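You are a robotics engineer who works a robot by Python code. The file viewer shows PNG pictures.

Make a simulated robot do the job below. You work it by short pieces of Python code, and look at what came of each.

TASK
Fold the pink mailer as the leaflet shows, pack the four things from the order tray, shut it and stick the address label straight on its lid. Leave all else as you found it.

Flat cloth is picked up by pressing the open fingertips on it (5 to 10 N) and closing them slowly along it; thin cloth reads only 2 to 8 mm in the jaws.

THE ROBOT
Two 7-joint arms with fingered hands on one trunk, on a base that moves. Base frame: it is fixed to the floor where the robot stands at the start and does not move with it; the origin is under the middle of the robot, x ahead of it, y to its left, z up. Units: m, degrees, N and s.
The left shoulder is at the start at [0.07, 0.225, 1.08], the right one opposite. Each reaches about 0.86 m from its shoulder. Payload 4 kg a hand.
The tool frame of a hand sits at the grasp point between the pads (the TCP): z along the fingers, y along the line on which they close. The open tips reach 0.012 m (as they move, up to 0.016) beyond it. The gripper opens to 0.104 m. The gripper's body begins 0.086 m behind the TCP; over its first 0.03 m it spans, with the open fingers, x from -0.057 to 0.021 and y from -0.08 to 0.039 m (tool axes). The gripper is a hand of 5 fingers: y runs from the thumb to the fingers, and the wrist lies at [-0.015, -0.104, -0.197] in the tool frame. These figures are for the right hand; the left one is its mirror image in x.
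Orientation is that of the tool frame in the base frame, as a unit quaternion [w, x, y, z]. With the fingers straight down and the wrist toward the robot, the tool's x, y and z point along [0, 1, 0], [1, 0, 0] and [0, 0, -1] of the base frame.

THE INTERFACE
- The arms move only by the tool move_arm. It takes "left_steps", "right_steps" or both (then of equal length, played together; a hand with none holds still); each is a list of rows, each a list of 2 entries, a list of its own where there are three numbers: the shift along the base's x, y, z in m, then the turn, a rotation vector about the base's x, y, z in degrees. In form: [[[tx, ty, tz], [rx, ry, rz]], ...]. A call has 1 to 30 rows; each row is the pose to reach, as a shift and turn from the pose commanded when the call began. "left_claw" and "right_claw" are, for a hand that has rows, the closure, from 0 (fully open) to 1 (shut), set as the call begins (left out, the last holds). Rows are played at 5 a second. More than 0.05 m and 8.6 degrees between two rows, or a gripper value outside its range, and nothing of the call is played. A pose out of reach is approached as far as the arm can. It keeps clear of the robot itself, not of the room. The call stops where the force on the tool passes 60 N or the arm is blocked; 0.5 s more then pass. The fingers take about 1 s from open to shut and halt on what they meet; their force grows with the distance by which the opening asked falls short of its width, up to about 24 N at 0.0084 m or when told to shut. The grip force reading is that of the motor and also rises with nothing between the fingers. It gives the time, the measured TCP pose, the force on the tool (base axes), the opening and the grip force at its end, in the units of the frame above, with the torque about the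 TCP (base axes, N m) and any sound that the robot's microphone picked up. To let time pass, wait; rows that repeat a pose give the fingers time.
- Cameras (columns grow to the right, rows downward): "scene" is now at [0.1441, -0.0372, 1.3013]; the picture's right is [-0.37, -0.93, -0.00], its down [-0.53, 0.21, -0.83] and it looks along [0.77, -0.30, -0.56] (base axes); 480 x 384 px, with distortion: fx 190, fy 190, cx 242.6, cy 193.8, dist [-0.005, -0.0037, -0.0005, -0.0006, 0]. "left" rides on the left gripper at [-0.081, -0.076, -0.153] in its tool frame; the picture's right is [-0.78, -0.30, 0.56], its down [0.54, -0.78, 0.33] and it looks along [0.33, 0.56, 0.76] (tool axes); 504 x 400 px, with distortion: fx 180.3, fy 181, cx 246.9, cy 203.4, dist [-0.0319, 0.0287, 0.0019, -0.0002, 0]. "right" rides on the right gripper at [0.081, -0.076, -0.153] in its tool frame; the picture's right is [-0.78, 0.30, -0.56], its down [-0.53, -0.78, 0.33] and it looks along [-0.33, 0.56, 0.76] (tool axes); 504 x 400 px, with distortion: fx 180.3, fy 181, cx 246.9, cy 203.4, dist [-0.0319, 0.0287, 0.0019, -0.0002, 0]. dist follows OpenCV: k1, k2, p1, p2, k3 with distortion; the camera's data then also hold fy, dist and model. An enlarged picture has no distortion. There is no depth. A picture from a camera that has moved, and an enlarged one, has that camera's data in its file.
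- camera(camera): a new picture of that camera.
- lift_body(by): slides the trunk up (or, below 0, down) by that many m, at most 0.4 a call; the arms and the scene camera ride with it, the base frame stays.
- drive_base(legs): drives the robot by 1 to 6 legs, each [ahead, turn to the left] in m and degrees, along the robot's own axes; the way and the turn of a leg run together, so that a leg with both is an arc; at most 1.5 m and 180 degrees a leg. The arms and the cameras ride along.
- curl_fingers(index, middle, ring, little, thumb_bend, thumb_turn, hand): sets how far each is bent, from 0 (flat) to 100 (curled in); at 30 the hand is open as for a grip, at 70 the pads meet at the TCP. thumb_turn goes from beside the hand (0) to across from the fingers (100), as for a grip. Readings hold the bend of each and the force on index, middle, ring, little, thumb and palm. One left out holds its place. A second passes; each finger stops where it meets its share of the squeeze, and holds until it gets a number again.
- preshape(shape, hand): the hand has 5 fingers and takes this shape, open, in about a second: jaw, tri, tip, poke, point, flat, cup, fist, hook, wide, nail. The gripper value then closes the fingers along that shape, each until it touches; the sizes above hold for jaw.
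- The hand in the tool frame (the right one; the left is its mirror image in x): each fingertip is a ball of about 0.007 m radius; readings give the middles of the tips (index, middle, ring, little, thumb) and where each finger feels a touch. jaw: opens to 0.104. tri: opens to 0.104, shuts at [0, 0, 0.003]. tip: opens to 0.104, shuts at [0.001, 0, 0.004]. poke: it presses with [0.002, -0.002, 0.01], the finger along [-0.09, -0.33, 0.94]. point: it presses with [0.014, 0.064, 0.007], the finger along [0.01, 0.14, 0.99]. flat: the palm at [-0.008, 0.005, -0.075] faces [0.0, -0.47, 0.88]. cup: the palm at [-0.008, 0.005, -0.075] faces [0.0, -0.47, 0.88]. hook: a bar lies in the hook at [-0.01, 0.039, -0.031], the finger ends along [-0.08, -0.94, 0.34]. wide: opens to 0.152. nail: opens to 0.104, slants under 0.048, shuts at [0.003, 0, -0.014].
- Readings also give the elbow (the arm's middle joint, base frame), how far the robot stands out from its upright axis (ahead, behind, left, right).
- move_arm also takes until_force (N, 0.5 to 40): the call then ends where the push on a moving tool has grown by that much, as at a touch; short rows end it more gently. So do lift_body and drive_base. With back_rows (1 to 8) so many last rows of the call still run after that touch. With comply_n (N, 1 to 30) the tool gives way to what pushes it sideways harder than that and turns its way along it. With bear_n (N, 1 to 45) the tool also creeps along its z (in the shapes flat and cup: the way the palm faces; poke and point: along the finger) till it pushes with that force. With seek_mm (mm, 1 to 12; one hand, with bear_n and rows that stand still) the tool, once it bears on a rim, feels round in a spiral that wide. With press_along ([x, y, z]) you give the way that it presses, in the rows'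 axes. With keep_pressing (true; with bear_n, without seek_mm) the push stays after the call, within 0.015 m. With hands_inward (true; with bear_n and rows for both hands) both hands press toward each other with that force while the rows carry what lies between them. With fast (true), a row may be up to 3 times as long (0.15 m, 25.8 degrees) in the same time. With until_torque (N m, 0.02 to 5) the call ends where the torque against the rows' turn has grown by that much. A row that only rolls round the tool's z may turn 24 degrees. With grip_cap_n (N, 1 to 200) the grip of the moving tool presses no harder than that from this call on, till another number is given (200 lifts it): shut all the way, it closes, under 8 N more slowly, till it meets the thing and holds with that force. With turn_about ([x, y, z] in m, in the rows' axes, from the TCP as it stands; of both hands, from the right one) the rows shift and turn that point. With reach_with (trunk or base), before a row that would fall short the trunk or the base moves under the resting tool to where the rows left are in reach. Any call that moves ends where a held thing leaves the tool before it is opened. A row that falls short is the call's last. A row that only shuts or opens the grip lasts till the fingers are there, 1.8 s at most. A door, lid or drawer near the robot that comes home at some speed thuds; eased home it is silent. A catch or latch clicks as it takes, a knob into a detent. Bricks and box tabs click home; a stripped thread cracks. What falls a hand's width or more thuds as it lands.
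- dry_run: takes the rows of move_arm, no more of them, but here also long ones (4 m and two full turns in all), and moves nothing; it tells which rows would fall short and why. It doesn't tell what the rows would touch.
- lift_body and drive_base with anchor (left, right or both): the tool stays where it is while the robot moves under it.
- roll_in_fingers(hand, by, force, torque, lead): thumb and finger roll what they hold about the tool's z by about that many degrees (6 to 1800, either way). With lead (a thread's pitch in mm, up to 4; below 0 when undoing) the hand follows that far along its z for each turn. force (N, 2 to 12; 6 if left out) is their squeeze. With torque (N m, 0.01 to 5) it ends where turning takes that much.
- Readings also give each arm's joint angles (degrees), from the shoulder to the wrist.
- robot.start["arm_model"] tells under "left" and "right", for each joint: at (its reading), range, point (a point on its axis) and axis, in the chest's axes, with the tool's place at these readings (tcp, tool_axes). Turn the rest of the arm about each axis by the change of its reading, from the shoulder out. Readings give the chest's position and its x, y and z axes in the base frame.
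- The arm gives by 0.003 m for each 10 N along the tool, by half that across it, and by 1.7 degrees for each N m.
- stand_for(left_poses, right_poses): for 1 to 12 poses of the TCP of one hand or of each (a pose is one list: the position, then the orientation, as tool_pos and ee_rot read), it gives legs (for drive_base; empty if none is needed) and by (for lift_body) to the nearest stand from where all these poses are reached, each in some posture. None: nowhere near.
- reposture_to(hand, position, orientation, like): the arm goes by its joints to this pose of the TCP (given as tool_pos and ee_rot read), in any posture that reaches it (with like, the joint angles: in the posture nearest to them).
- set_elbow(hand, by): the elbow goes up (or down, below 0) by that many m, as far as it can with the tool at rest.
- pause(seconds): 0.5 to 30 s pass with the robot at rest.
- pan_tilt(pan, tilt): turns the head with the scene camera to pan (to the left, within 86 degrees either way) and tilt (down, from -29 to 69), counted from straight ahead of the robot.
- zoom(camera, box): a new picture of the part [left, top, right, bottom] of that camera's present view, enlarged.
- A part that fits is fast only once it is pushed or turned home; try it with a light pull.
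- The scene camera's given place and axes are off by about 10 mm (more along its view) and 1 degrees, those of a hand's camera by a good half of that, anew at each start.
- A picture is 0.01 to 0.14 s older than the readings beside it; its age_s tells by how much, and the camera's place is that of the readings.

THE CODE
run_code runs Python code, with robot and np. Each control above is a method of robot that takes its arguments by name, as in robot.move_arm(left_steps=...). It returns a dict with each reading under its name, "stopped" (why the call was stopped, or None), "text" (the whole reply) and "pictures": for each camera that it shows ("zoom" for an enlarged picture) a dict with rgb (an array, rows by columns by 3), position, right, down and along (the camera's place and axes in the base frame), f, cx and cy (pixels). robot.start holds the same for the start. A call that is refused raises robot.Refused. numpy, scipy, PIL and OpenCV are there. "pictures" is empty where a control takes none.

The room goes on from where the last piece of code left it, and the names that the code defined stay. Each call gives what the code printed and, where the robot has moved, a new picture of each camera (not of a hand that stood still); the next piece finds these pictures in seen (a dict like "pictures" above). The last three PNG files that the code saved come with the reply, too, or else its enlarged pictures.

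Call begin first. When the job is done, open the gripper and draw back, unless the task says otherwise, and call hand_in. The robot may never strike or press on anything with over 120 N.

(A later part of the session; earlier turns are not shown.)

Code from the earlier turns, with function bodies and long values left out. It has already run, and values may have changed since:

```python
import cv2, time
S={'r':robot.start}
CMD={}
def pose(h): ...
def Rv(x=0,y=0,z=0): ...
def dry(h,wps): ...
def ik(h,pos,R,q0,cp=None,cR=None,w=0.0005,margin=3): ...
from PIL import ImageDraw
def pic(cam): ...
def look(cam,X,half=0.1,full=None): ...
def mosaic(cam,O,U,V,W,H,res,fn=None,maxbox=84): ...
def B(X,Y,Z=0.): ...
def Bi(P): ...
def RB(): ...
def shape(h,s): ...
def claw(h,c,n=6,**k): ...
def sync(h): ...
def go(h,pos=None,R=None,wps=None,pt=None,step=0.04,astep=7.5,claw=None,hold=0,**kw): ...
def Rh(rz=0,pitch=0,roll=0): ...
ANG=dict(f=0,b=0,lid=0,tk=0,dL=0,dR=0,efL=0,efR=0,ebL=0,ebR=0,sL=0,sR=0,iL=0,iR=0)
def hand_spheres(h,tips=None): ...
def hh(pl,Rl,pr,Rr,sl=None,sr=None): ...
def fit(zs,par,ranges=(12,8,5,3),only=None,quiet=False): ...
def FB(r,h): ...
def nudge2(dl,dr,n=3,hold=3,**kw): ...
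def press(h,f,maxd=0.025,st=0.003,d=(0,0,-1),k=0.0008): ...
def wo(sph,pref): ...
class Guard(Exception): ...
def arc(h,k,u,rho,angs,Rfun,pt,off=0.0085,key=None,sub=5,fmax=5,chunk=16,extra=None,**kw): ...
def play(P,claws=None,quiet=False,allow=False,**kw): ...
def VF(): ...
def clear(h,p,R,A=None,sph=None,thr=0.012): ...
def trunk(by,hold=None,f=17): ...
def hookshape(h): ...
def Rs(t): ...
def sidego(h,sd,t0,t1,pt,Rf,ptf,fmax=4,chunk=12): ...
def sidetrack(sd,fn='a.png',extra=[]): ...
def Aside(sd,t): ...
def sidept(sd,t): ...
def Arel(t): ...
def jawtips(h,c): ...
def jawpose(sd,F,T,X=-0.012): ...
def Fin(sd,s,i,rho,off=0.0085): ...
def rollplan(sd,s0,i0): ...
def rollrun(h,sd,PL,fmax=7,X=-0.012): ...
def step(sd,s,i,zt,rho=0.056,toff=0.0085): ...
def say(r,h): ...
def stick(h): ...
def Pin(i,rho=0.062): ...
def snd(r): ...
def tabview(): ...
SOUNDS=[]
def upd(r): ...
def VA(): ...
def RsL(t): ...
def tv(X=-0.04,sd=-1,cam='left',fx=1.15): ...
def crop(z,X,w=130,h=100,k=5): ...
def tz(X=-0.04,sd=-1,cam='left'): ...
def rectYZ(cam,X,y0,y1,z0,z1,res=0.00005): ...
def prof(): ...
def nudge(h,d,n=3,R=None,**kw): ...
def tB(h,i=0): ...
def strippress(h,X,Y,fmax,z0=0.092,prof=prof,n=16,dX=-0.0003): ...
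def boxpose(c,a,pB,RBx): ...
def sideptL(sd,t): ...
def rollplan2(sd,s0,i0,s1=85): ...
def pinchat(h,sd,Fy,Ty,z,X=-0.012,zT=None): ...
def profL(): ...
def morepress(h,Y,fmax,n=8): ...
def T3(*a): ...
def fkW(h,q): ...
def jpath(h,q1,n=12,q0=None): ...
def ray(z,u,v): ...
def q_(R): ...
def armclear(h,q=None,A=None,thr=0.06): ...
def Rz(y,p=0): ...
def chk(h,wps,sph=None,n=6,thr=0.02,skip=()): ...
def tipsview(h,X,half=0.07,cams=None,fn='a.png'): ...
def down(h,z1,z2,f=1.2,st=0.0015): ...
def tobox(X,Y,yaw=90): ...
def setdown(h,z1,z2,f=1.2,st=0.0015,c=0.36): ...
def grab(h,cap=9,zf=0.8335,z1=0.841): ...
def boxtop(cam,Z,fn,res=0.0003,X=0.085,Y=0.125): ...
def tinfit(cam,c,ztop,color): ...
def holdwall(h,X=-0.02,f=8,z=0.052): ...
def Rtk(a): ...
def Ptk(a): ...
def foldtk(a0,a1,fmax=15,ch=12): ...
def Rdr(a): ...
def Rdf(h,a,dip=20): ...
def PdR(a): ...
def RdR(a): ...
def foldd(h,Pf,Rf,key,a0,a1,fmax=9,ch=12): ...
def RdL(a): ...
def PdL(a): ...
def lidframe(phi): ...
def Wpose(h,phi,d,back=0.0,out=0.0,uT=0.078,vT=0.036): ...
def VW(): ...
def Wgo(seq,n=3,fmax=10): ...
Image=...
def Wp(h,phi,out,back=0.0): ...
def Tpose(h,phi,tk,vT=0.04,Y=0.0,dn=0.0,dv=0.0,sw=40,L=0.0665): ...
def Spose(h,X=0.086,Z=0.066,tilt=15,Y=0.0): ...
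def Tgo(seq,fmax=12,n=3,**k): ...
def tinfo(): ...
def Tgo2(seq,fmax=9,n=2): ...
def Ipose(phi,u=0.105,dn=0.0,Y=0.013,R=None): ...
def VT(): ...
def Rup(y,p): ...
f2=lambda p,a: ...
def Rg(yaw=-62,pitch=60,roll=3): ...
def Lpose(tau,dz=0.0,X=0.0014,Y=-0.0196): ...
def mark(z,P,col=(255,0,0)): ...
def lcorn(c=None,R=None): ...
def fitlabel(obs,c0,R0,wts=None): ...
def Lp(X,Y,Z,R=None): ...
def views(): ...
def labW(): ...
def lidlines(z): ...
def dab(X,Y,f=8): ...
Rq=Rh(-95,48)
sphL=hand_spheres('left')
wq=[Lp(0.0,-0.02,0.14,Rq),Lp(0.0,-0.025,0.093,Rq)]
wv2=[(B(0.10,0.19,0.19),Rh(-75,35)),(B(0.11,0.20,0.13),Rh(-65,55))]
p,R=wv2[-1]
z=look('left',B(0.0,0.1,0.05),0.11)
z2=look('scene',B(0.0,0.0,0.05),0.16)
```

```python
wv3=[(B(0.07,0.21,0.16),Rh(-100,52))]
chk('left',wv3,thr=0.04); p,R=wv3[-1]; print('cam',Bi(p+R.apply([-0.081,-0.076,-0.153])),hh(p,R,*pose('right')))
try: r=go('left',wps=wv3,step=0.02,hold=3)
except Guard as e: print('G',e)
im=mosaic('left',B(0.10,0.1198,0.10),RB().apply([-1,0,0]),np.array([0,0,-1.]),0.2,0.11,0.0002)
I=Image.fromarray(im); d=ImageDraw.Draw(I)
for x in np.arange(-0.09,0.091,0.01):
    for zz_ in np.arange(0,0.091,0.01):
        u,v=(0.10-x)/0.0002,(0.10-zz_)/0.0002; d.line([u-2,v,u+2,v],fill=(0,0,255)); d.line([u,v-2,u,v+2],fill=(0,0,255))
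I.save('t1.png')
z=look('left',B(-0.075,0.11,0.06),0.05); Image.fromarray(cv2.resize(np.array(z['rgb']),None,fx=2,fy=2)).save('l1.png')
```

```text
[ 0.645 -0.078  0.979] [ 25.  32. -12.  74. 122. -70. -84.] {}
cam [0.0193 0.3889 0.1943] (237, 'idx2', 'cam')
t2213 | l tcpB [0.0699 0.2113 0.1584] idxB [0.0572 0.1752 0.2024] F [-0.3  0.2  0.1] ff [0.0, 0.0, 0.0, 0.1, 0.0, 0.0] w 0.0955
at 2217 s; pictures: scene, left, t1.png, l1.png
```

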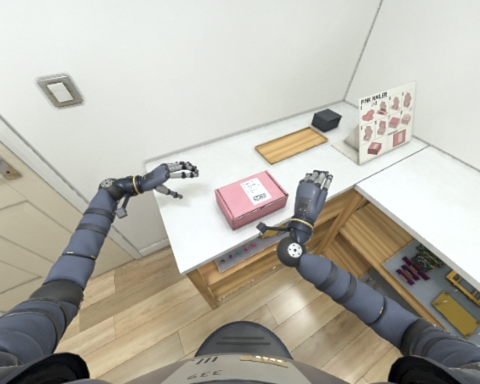

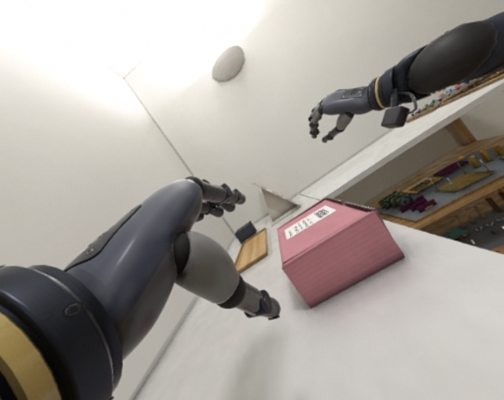

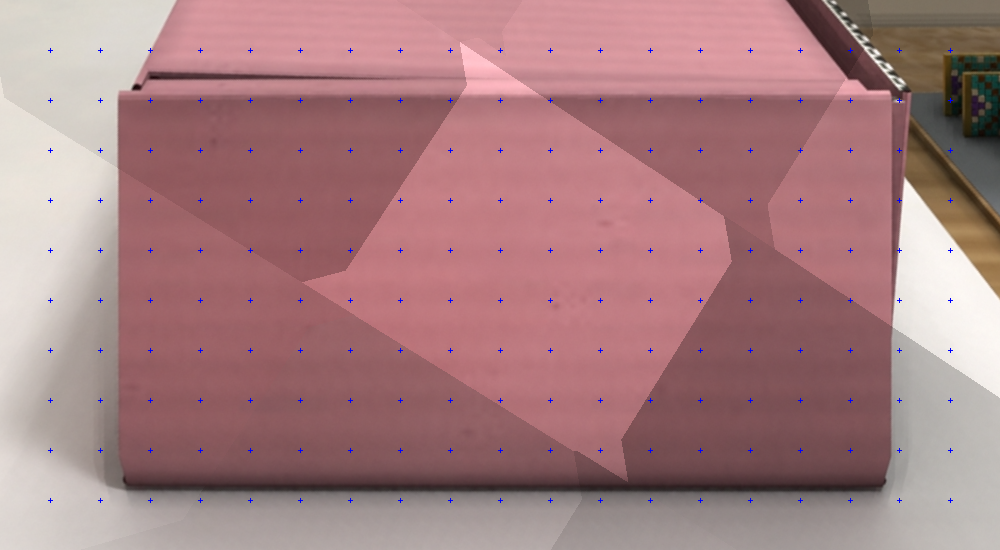

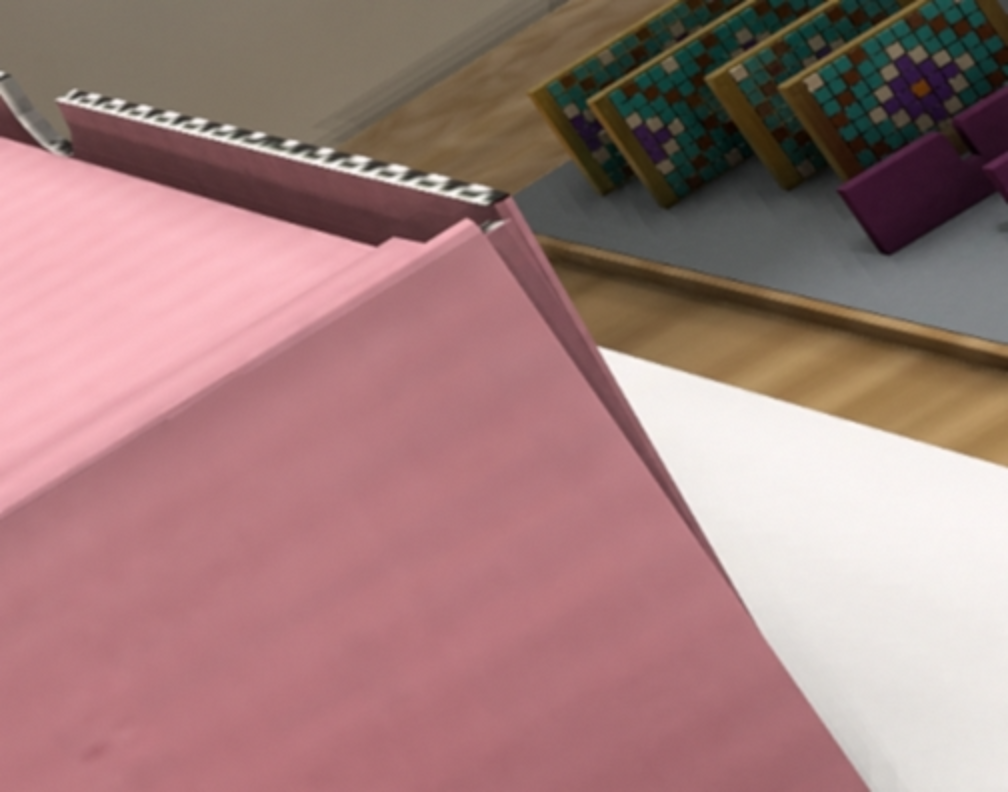

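```python
ANG.update(f=85.3,lid=90.5,b=91.7,tk=88)
claw('left',1.0,n=8); shape('right','jaw'); claw('right',1.0,n=8); sync('left'); sync('right')
sphL=hand_spheres('left'); sphR=hand_spheres('right')
tL=np.array(S['r']['left_fingertips'][0]); tR=np.array(S['r']['right_fingertips'][0])
for yaw,pt,tilt in((-90,25,15),(-90,35,15),(-100,30,10),(-90,30,25)):
    R=RB()*Rv(y=tilt)*RB().inv()*Rh(yaw,pt); p=B(0.085,0.04,0.055)-R.apply(tL)
    q,e,a,_=ik('left',p,R,np.array(S['r']['left_joint angles'])); print('L',yaw,pt,tilt,q.round(),round(e,4),clear('left',p,R,sph=sphL,thr=0.012))
for yaw,pt in((-10,45),(-25,45),(-25,60),(0,60)):
    R=Rh(yaw,pt); p=B(-0.091,0.04,0.06)-R.apply(tR)
    q,e,a,_=ik('right',p,R,np.array(S['r']['right_joint angles'])); print('R',yaw,pt,q.round(),round(e,4),clear('right',p,R,sph=sphR,thr=0.012),armclear('right',q,thr=0.03))
```

```text
left claw 1.0 w 0.0002 [70.0, 71.0, 71.0, 71.0, 74.0, 100.0] [-0.0071, 0.0047, 0.0038] [-0.0001, 0.0002, 0.001] [0.0, 0.1, 0.0, 0.1, 0.0, 0.0] [-0.4, 1.3, 0.2]
right jaw [32.0, 33.0, 32.0, 33.0, 34.0, 98.0] [[0.0055, 0.0567, 0.0036], [-0.0111, 0.0559, 0.0054], [-0.0281, 0.0566, 0.0004], [-0.043, 0.0552, -0.0185], [0.0012, -0.0546, 0.0029]] 0.0952
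right claw 1.0 w 0.0 [70.0, 71.0, 71.0, 45.0, 73.0, 100.0] [0.0058, 0.0038, 0.0036] [-0.0009, -0.0017, 0.0009] [0.1, 0.0, 0.0, 0.0, 0.0, 0.1] [-0.5, 0.6, -0.1]
L -90 25 15 [ 49.  12. -33.  42.  94. -59. -64.] 0.0 {'b': (1, 'idx2-'), 'lid': (6, 'idx1+')}
L -90 35 15 [ 45.  13. -30.  42. 105. -56. -74.] 0.0 {'b': (1, 'idx2-'), 'ebL': (11, 'th0+'), 'lid': (4, 'th0+'), 'dL': (9, 'th0+'), 'sL': (10, 'th0+'), 'iL': (10, 'th0-')}
L -100 30 10 [ 54.   8. -30.  25. 102. -67. -87.] 0.0 {'b': (1, 'idx2-'), 'lid': (4, 'idx1+')}
L -90 30 25 [ 53.  10. -34.  28. 108. -62. -69.] 0.0 {'b': (1, 'idx2-'), 'lid': (10, 'idx1+')}
R -10 45 [ 11.  31. -56. 109. -53. -39.  82.] 0.0 {'f': (-1, 'mid1-'), 'lid': (10, 'mid1-'), 'tk': (10, 'mid1-')} {}
R -25 45 [  9.  23. -58. 108. -59. -57.  81.] 0.0 {'f': (0, 'idx1-'), 'lid': (11, 'idx1-'), 'tk': (10, 'idx2-')} {}
R -25 60 [ 11.  23. -65.  98. -83. -61. 104.] 0.0 {'f': (1, 'idx2-'), 'tk': (10, 'idx2-')} {}
R 0 60 [ 12.  35. -60.  99. -99. -34. 130.] 0.0 {'f': (0, 'mid1-'), 'lid': (11, 'mid1-'), 'tk': (10, 'idx2-')} {}
at 2231 s; pictures: scene, right, left
```

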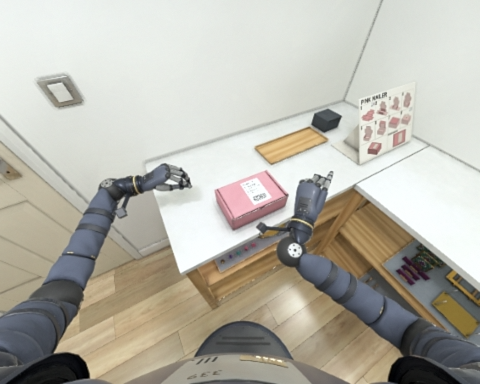

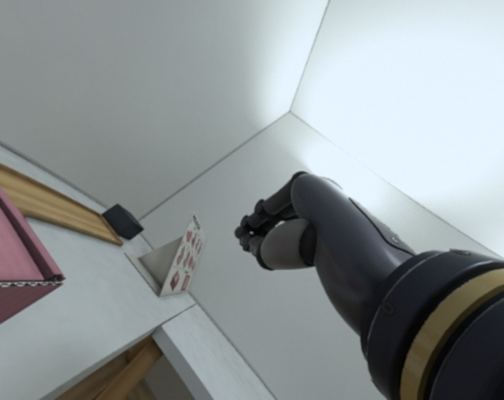

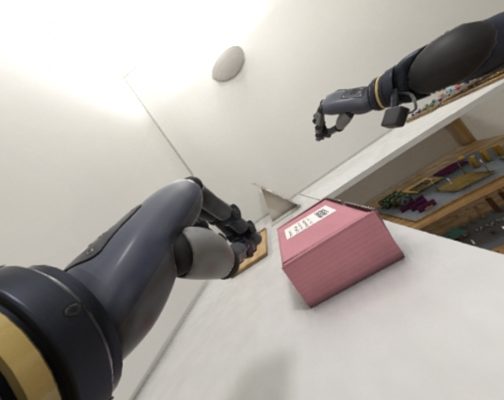

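```python
RLs=RB()*Rv(y=15)*RB().inv()*Rh(-90,25); RRs=Rh(-15,58)
def Ls(X,Y,Z): return B(X,Y,Z)-RLs.apply(tL),RLs
def Rs(X,Y,Z): return B(X,Y,Z)-RRs.apply(tR),RRs
wl=[Ls(0.11,0.16,0.15),Ls(0.11,0.06,0.09),Ls(0.10,0.04,0.055)]
wr=[Rs(-0.14,-0.03,0.16),Rs(-0.125,0.04,0.08),Rs(-0.108,0.04,0.058)]
chk('left',wl,thr=0.015); chk('right',wr,thr=0.015); dl=dry('left',wl); dr=dry('right',wr)
if 'every row' in dl['text'] and 'every row' in dr['text']:
    try:
        r=go('left',wps=wl,step=0.02,hold=2); r=go('right',wps=wr,step=0.02,hold=2)
        r=go('left',*Ls(0.0865,0.04,0.055),step=0.003,hold=3)
        r=go('right',*Rs(-0.098,0.04,0.058),step=0.003,hold=3)
    except Guard as e: print('G',e)
z2=look('scene',B(0.0,0.02,0.06),0.16); Image.fromarray(cv2.resize(np.array(z2['rgb']),None,fx=2,fy=2)).save('s1.png')
```

```text
[ 0.69  -0.125  0.968] [ 45.  32. -30.  65.  99. -68. -51.] {}
[ 0.686 -0.225  0.908] [ 52.  16. -35.  42.  97. -62. -62.] {}
[ 0.675 -0.244  0.873] [ 53.  11. -34.  33.  98. -60. -69.] {}
[ 0.418 -0.313  0.977] [  8.  47. -52. 124. -65. -46.  97.] {}
[ 0.436 -0.244  0.897] [  6.  33. -60. 109. -82. -49. 104.] {}
[ 0.453 -0.245  0.875] [  8.  30. -61. 103. -84. -48. 108.] {}
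every row is in reach
left fingertips at the last pose, as now bent (base frame): [[0.668, -0.25, 0.873], [0.685, -0.249, 0.869], [0.703, -0.25, 0.868], [0.72, -0.247, 0.876], [0.675, -0.246, 0.872]]
every row is in reach
right fingertips at the last pose, as now bent (base frame): [[0.46, -0.241, 0.877], [0.452, -0.257, 0.875], [0.446, -0.271, 0.878], [0.451, -0.29, 0.917], [0.453, -0.246, 0.874]]
t2234 | l tcpB [0.1084 0.0458 0.0545] idxB [0.1012 0.0399 0.0549] F [-0.2  0.2  0. ] ff [0.0, 0.0, 0.1, 0.0, 0.0, 0.0] w 0.0002 
t2238 | r tcpB [-0.1149  0.0357  0.0574] idxB [-0.1085  0.04    0.0587] F [ 0.5 -0.3 -0.4] ff [0.1, 0.1, 0.1, 0.0, 0.0, 0.0] w 0.0000 
t2240 | l tcpB [0.0959 0.0449 0.0556] idxB [0.0887 0.039  0.056 ] F [0.3 0.  0.2] ff [0.0, 0.1, 0.1, 0.1, 0.0, 0.0] w 0.0002 
t2241 | r tcpB [-0.1048  0.0356  0.0567] idxB [-0.0984  0.0399  0.058 ] F [-0.1 -0.1 -0.1] ff [0.1, 0.0, 0.0, 0.1, 0.0, 0.0] w 0.0000
at 2241 s; pictures: scene, right, left, s1.png
```

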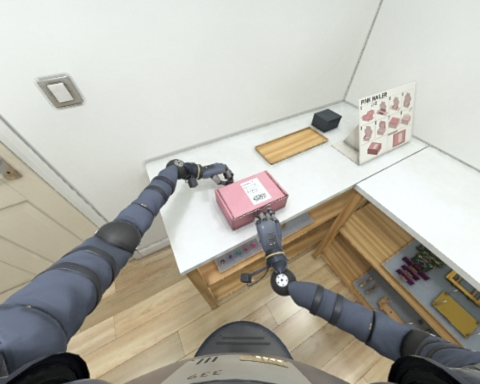

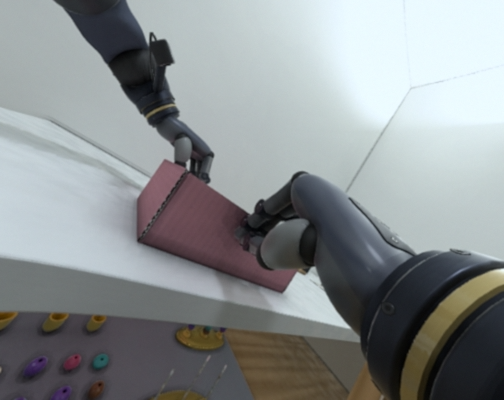

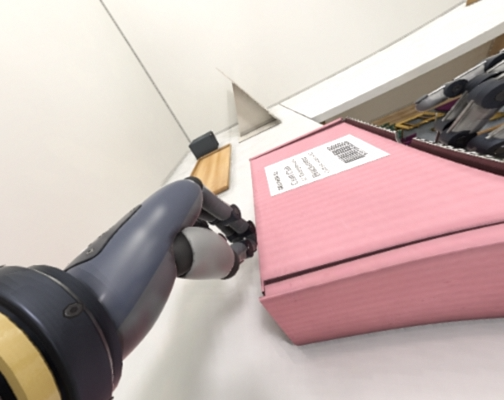

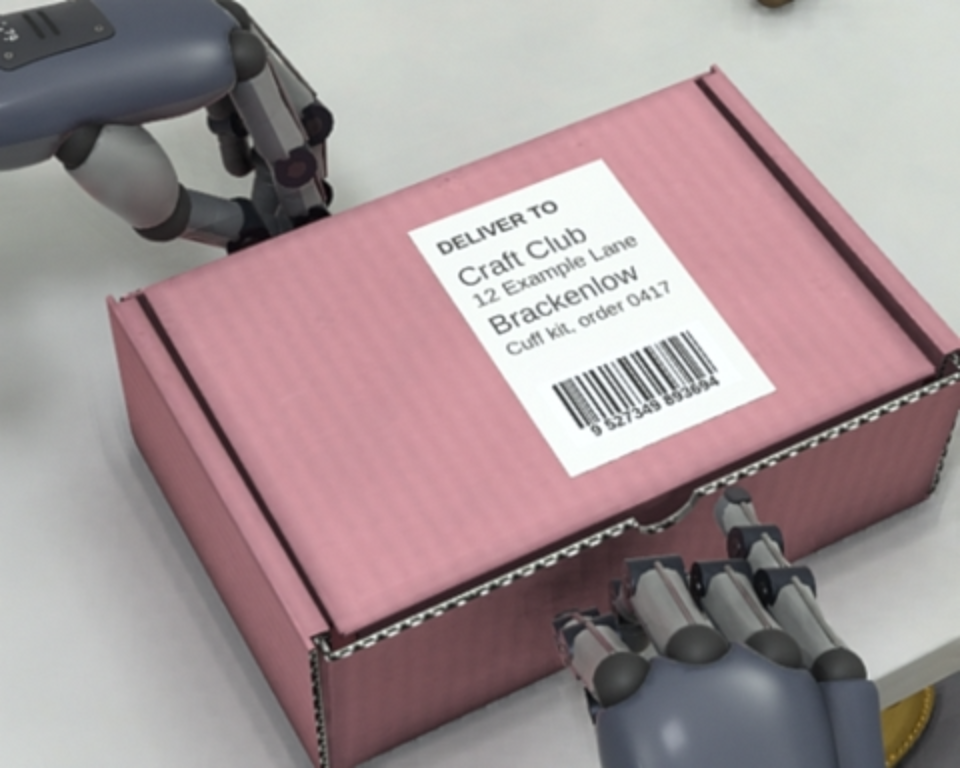

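```python
try:
    r=nudge('left',(-0.003,0,0),n=2,hold=3,quiet=True); print(FB(r,'left').round(1),tB('left',0).round(4))
    for i in range(12):
        r=nudge('right',(0.002,0,0),n=2,hold=3,quiet=True); print(i,FB(r,'right').round(1),tB('right',0).round(4),FB(r,'left').round(1),tB('left',0).round(4),round(tB('left',0)[0]-tB('right',0)[0],4))
        if -FB(r,'right')[0]>7: break
except Guard as e: print('G',e)
z2=look('scene',B(0.0,0.0,0.06),0.16); Image.fromarray(cv2.resize(np.array(z2['rgb']),None,fx=2,fy=2)).save('s1.png'); print(SOUNDS[-1])
```

```text
[-0.2  0.1 -0.4] [0.0841 0.0399 0.0554]
0 [-0.1  0.1 -0.1] [-0.0967  0.0402  0.0583] [ 0.1 -0.2 -0.5] [0.084  0.0398 0.0554] 0.1807
1 [0.1 0.1 0.1] [-0.0932  0.041   0.0572] [0.1 0.2 0.1] [0.084  0.0399 0.0554] 0.1773
2 [ 0.3  0.1 -0.2] [-0.0927  0.0404  0.0574] [-0.2  0.2  0.1] [0.084  0.0399 0.0554] 0.1767
3 [-1.1  0.2 -0.4] [-0.0898  0.0429  0.0575] [ 0.6 -0.5  0. ] [0.084  0.0399 0.0555] 0.1739
4 [-3.6  0.2  0.5] [-0.0897  0.0411  0.0564] [ 2.6  0.1 -0.2] [0.0845 0.04   0.0557] 0.1743
5 [-3.7  0.2  0.3] [-0.087   0.0408  0.0587] [ 2.6 -0.  -0.2] [0.0845 0.04   0.0557] 0.1716
6 [-3.9  0.6  0.7] [-0.086   0.0397  0.0579] [ 2.6 -0.1 -0.4] [0.0845 0.04   0.0557] 0.1705
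7 [-5.3  0.5  0.9] [-0.0846  0.0402  0.0587] [ 4.3 -0.3 -0.9] [0.0849 0.0387 0.0542] 0.1695
8 [-7.3  0.9  1.3] [-0.083   0.0412  0.059 ] [ 5.8 -0.8 -0.6] [0.0868 0.0394 0.0547] 0.1698
(1310.7, 'heard: click, click')
at 2252 s; pictures: scene, right, s1.png
```

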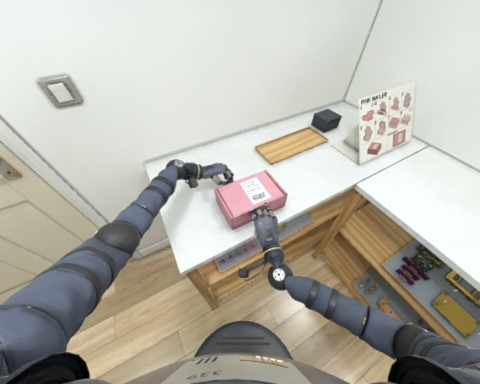

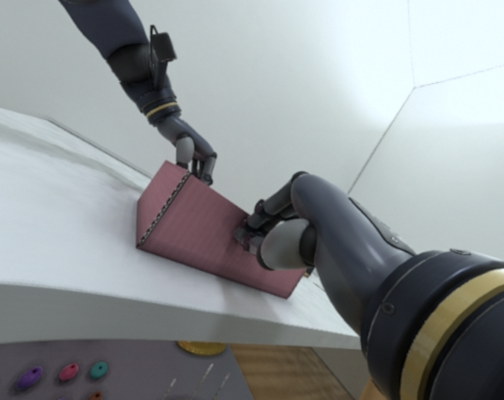

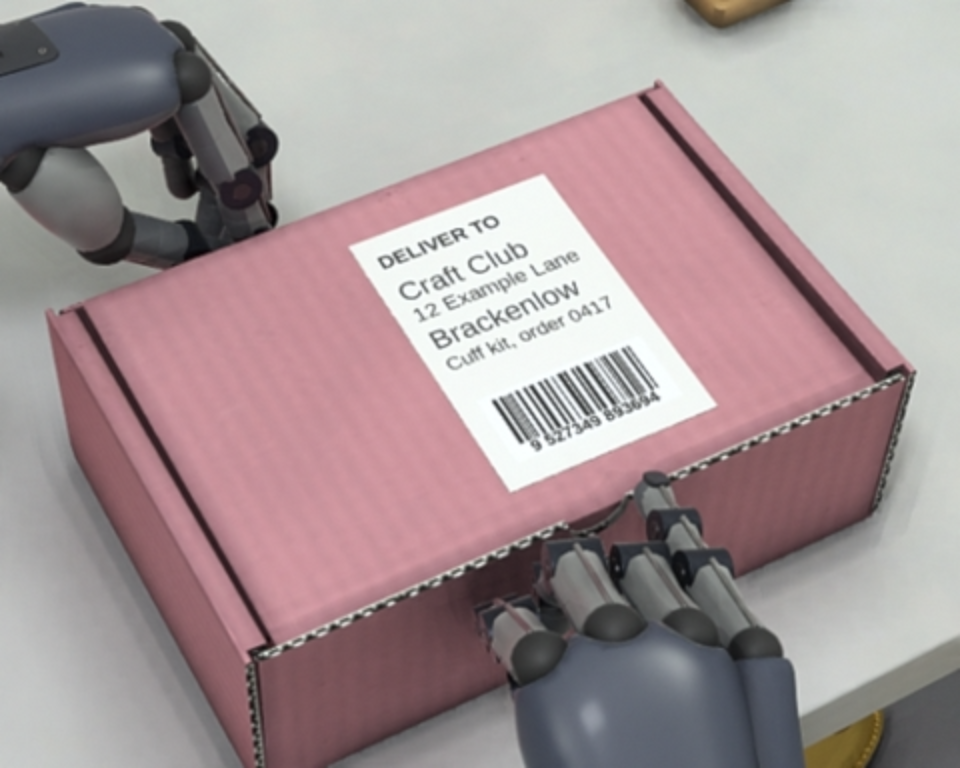

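```python
try:
    for i in range(4):
        r=nudge('right',(-0.0025,0,0),n=3,hold=3,quiet=True); print(i,FB(r,'right').round(1),tB('right',0).round(4),FB(r,'left').round(1))
    r=nudge2((0.015,0,0),(-0.025,0,0),n=4,hold=1,quiet=True)
    r=go('right',wps=[Rs(-0.135,0.03,0.10),Rs(-0.15,-0.08,0.19)],step=0.02,hold=1,quiet=True)
    r=go('left',wps=[Ls(0.11,0.06,0.10),Ls(0.11,0.17,0.16),(B(0.07,0.21,0.16),Rh(-100,52))],step=0.02,hold=3,quiet=True)
except Guard as e: print('G',e)
r=upd(robot.pause(seconds=10))
im=mosaic('left',B(0.10,0.1198,0.10),RB().apply([-1,0,0]),np.array([0,0,-1.]),0.2,0.11,0.0002); Image.fromarray(im).save('t1.png')
z2=look('scene',B(0.0,0.0,0.05),0.17); Image.fromarray(cv2.resize(np.array(z2['rgb']),None,fx=2,fy=2)).save('s1.png'); print(SOUNDS[-1])
```

```text
0 [-3.8  0.1  1. ] [-0.083   0.0398  0.0569] [ 4.7  0.2 -0.3]
1 [-1.7 -0.4  0.3] [-0.0864  0.0402  0.0567] [ 2.1 -0.4 -0.1]
2 [ 0.1  0.2 -0.2] [-0.0889  0.0392  0.0569] [1.3 0.1 0.2]
3 [-0.  -0.3  0.3] [-0.0893  0.04    0.0571] [ 0.7  0.3 -0. ]
(1310.7, 'heard: click, click')
at 2275 s; pictures: scene, right, left, t1.png, s1.png
```

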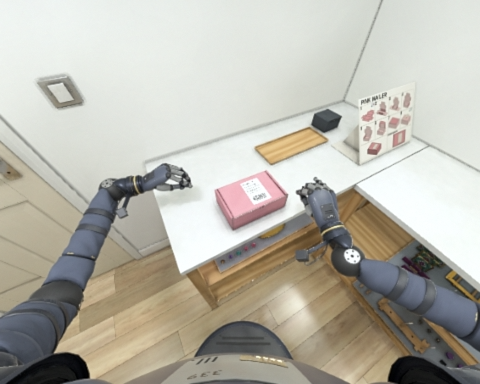

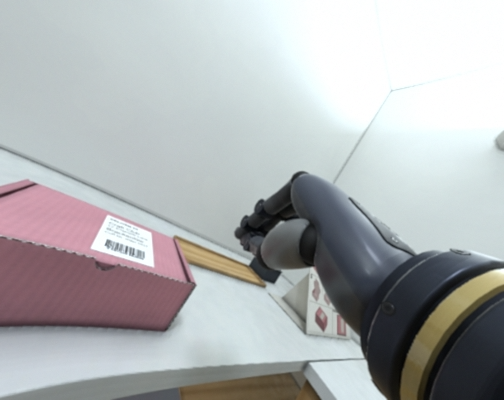

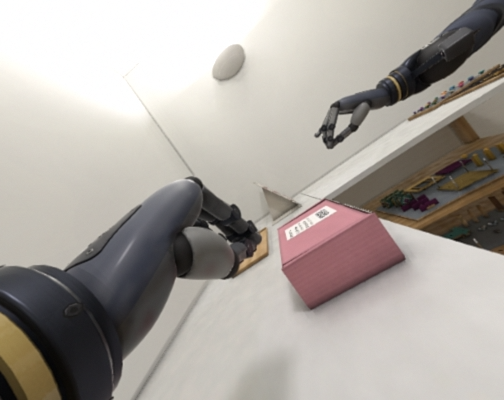

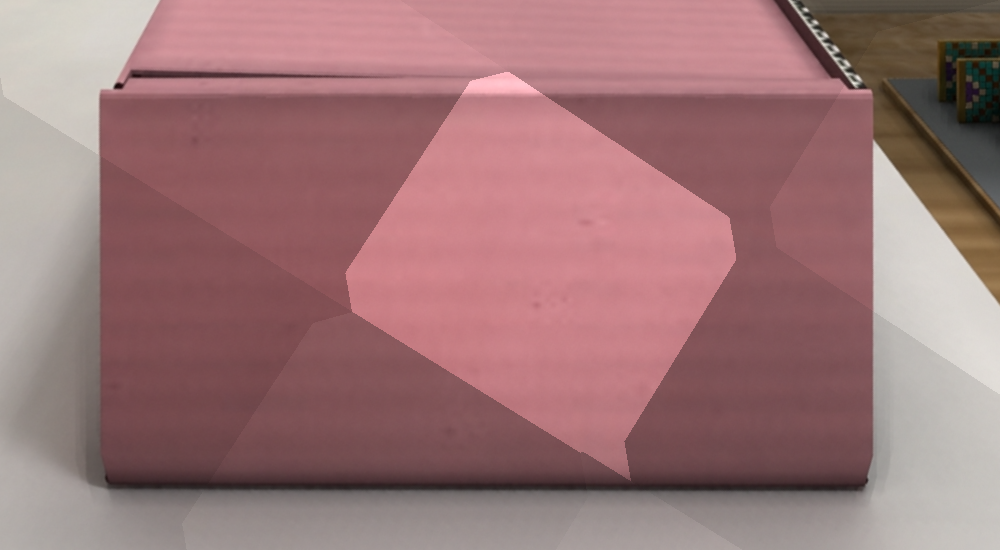

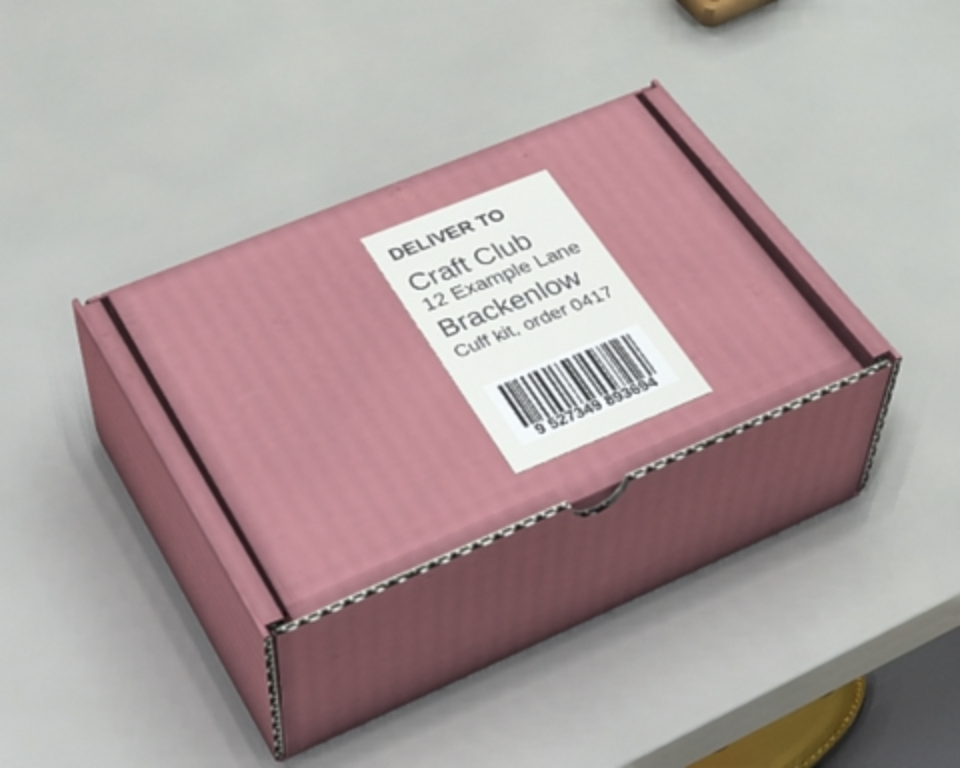

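```python
try:
    r=go('left',np.array([0.58,0.06,1.05]),CMD['left'][1],step=0.03,hold=1,quiet=True)
    r=go('right',np.array([0.33,-0.45,1.05]),CMD['right'][1],step=0.03,hold=1,quiet=True)
except Guard as e: print('G',e)
claw('left',0.0,n=7); claw('right',0.0,n=7)
r=upd(robot.pause(seconds=20)); print(r['left_mean force'],r['right_mean force'],SOUNDS[-1])
ANG.update(f=90)
z=look('scene',B(0,0,0.05),0.17); fit([z],['x','y','a'],ranges=(6,4,3))
boxtop('scene',0.0785,'t2.png',res=0.0003)
z=look('scene',[0.72,-0.72,0.85],0.50); Image.fromarray(cv2.resize(np.array(z['rgb']),None,fx=2,fy=2)).save('s1.png')
p=pic('scene'); im=mark(p,[[0.716,-0.50,0.834],[0.875,-0.50,0.834],[0.875,-0.90,0.834],[0.716,-0.90,0.834],[0.492,-0.88,0.82],[0.644,-0.886,1.08],[0.788,-0.949,0.892]]); Image.fromarray(cv2.resize(im,None,fx=2,fy=2)).save('b.png')
```

```text
left claw 0.0 w 0.1028 [31.0, 30.0, 30.0, 30.0, 30.0, 97.0] [-0.0056, 0.0573, 0.0027] [-0.0008, -0.0592, 0.0014] [0.1, 0.0, 0.0, 0.0, 0.0, 0.1] [-0.2, 0.1, 0.7]
right claw 0.0 w 0.1008 [31.0, 30.0, 30.0, 30.0, 30.0, 97.0] [0.005, 0.058, 0.0033] [0.0, -0.0603, 0.0013] [0.0, 0.1, 0.1, 0.1, 0.0, 0.1] [0.4, 0.5, 0.0]
[-0.02, -0.01, -0.04] [-0.09, -0.02, 0.03] (1310.7, 'heard: click, click')
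fit n=285 med=0.53px {'x': 567.1, 'y': -284.5, 'a': -2.9}
at 2303 s; pictures: scene, right, left, t2.png, s1.png, b.png
```

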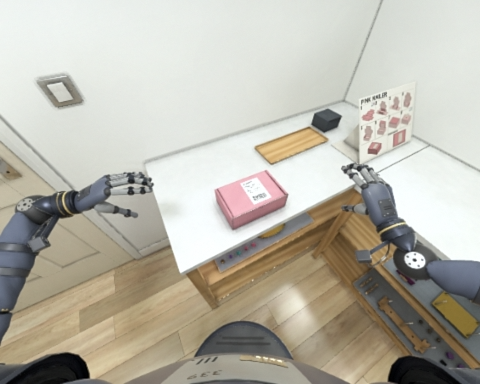

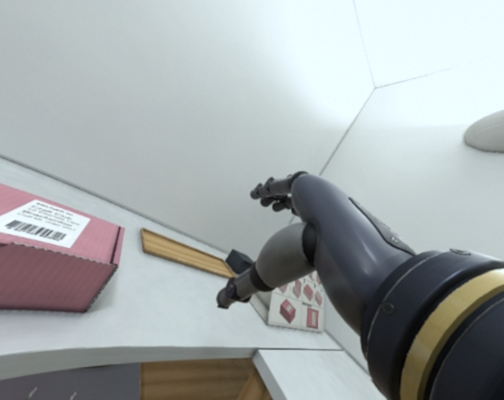

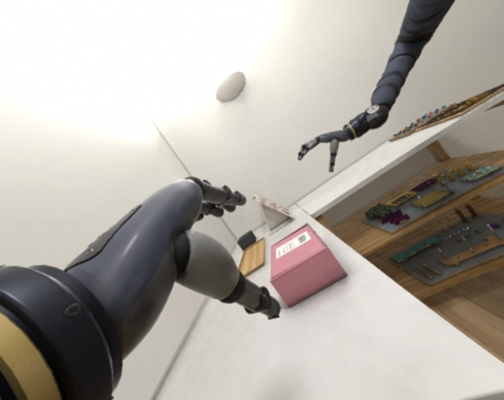

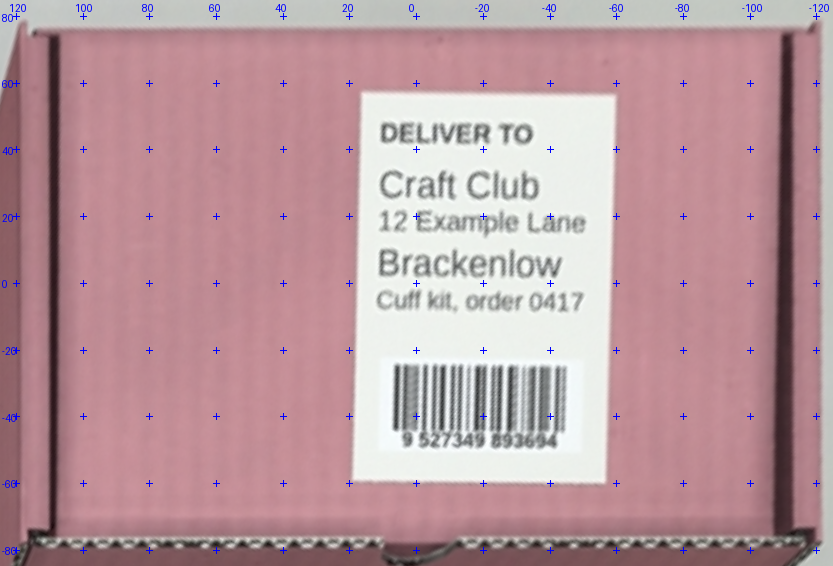

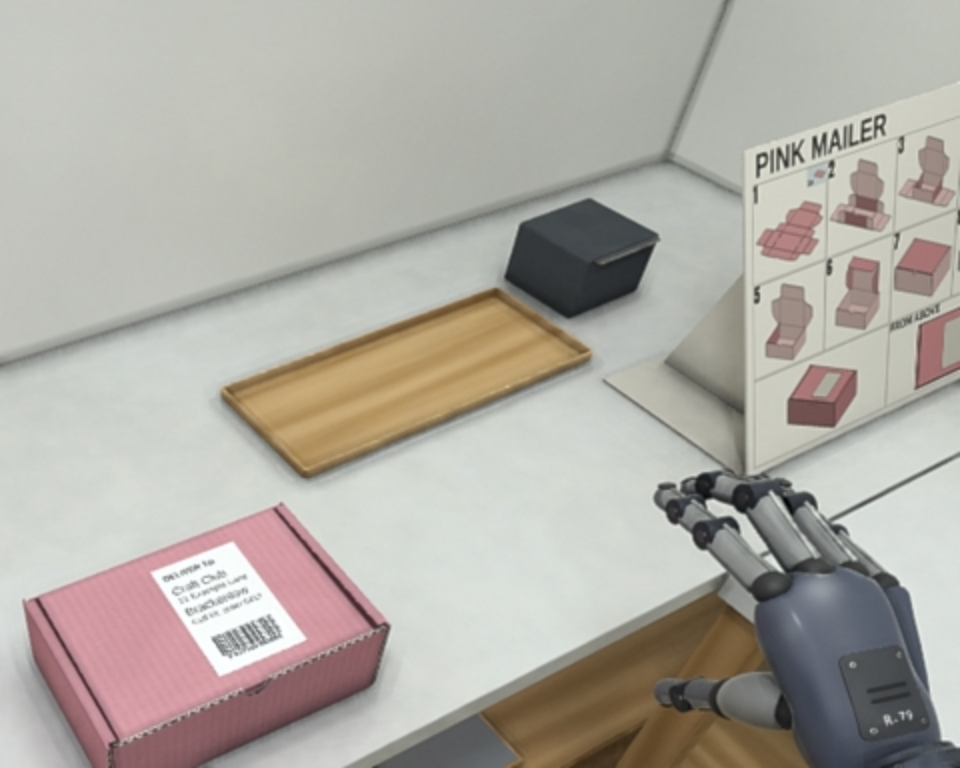

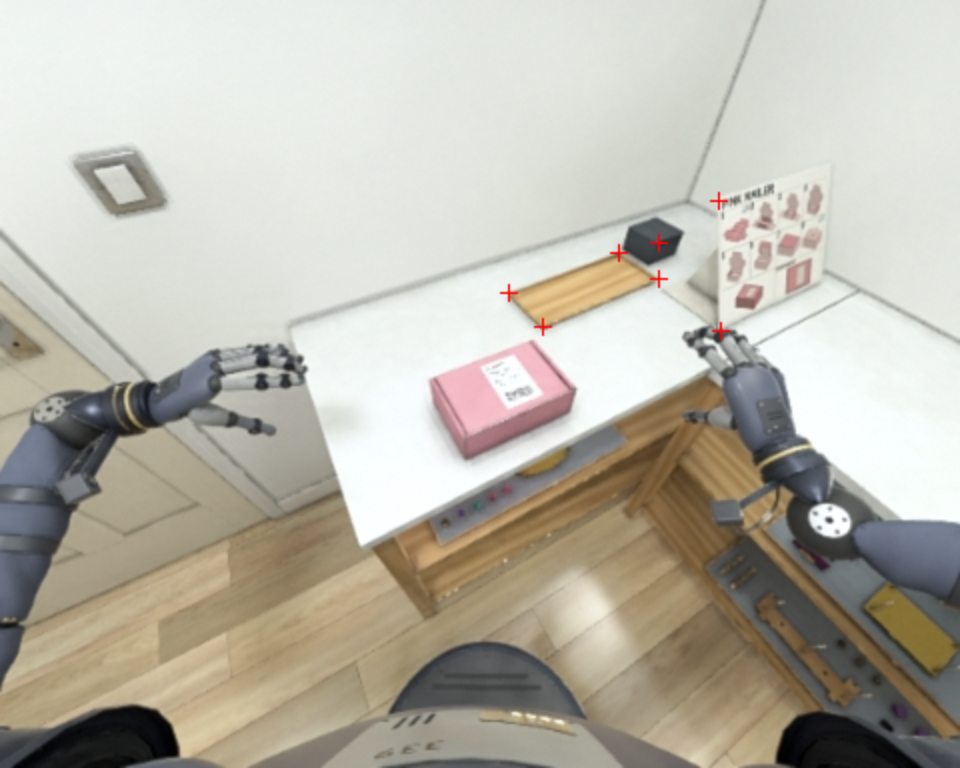

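Request:
hand_in()

```text
Handed in.
```

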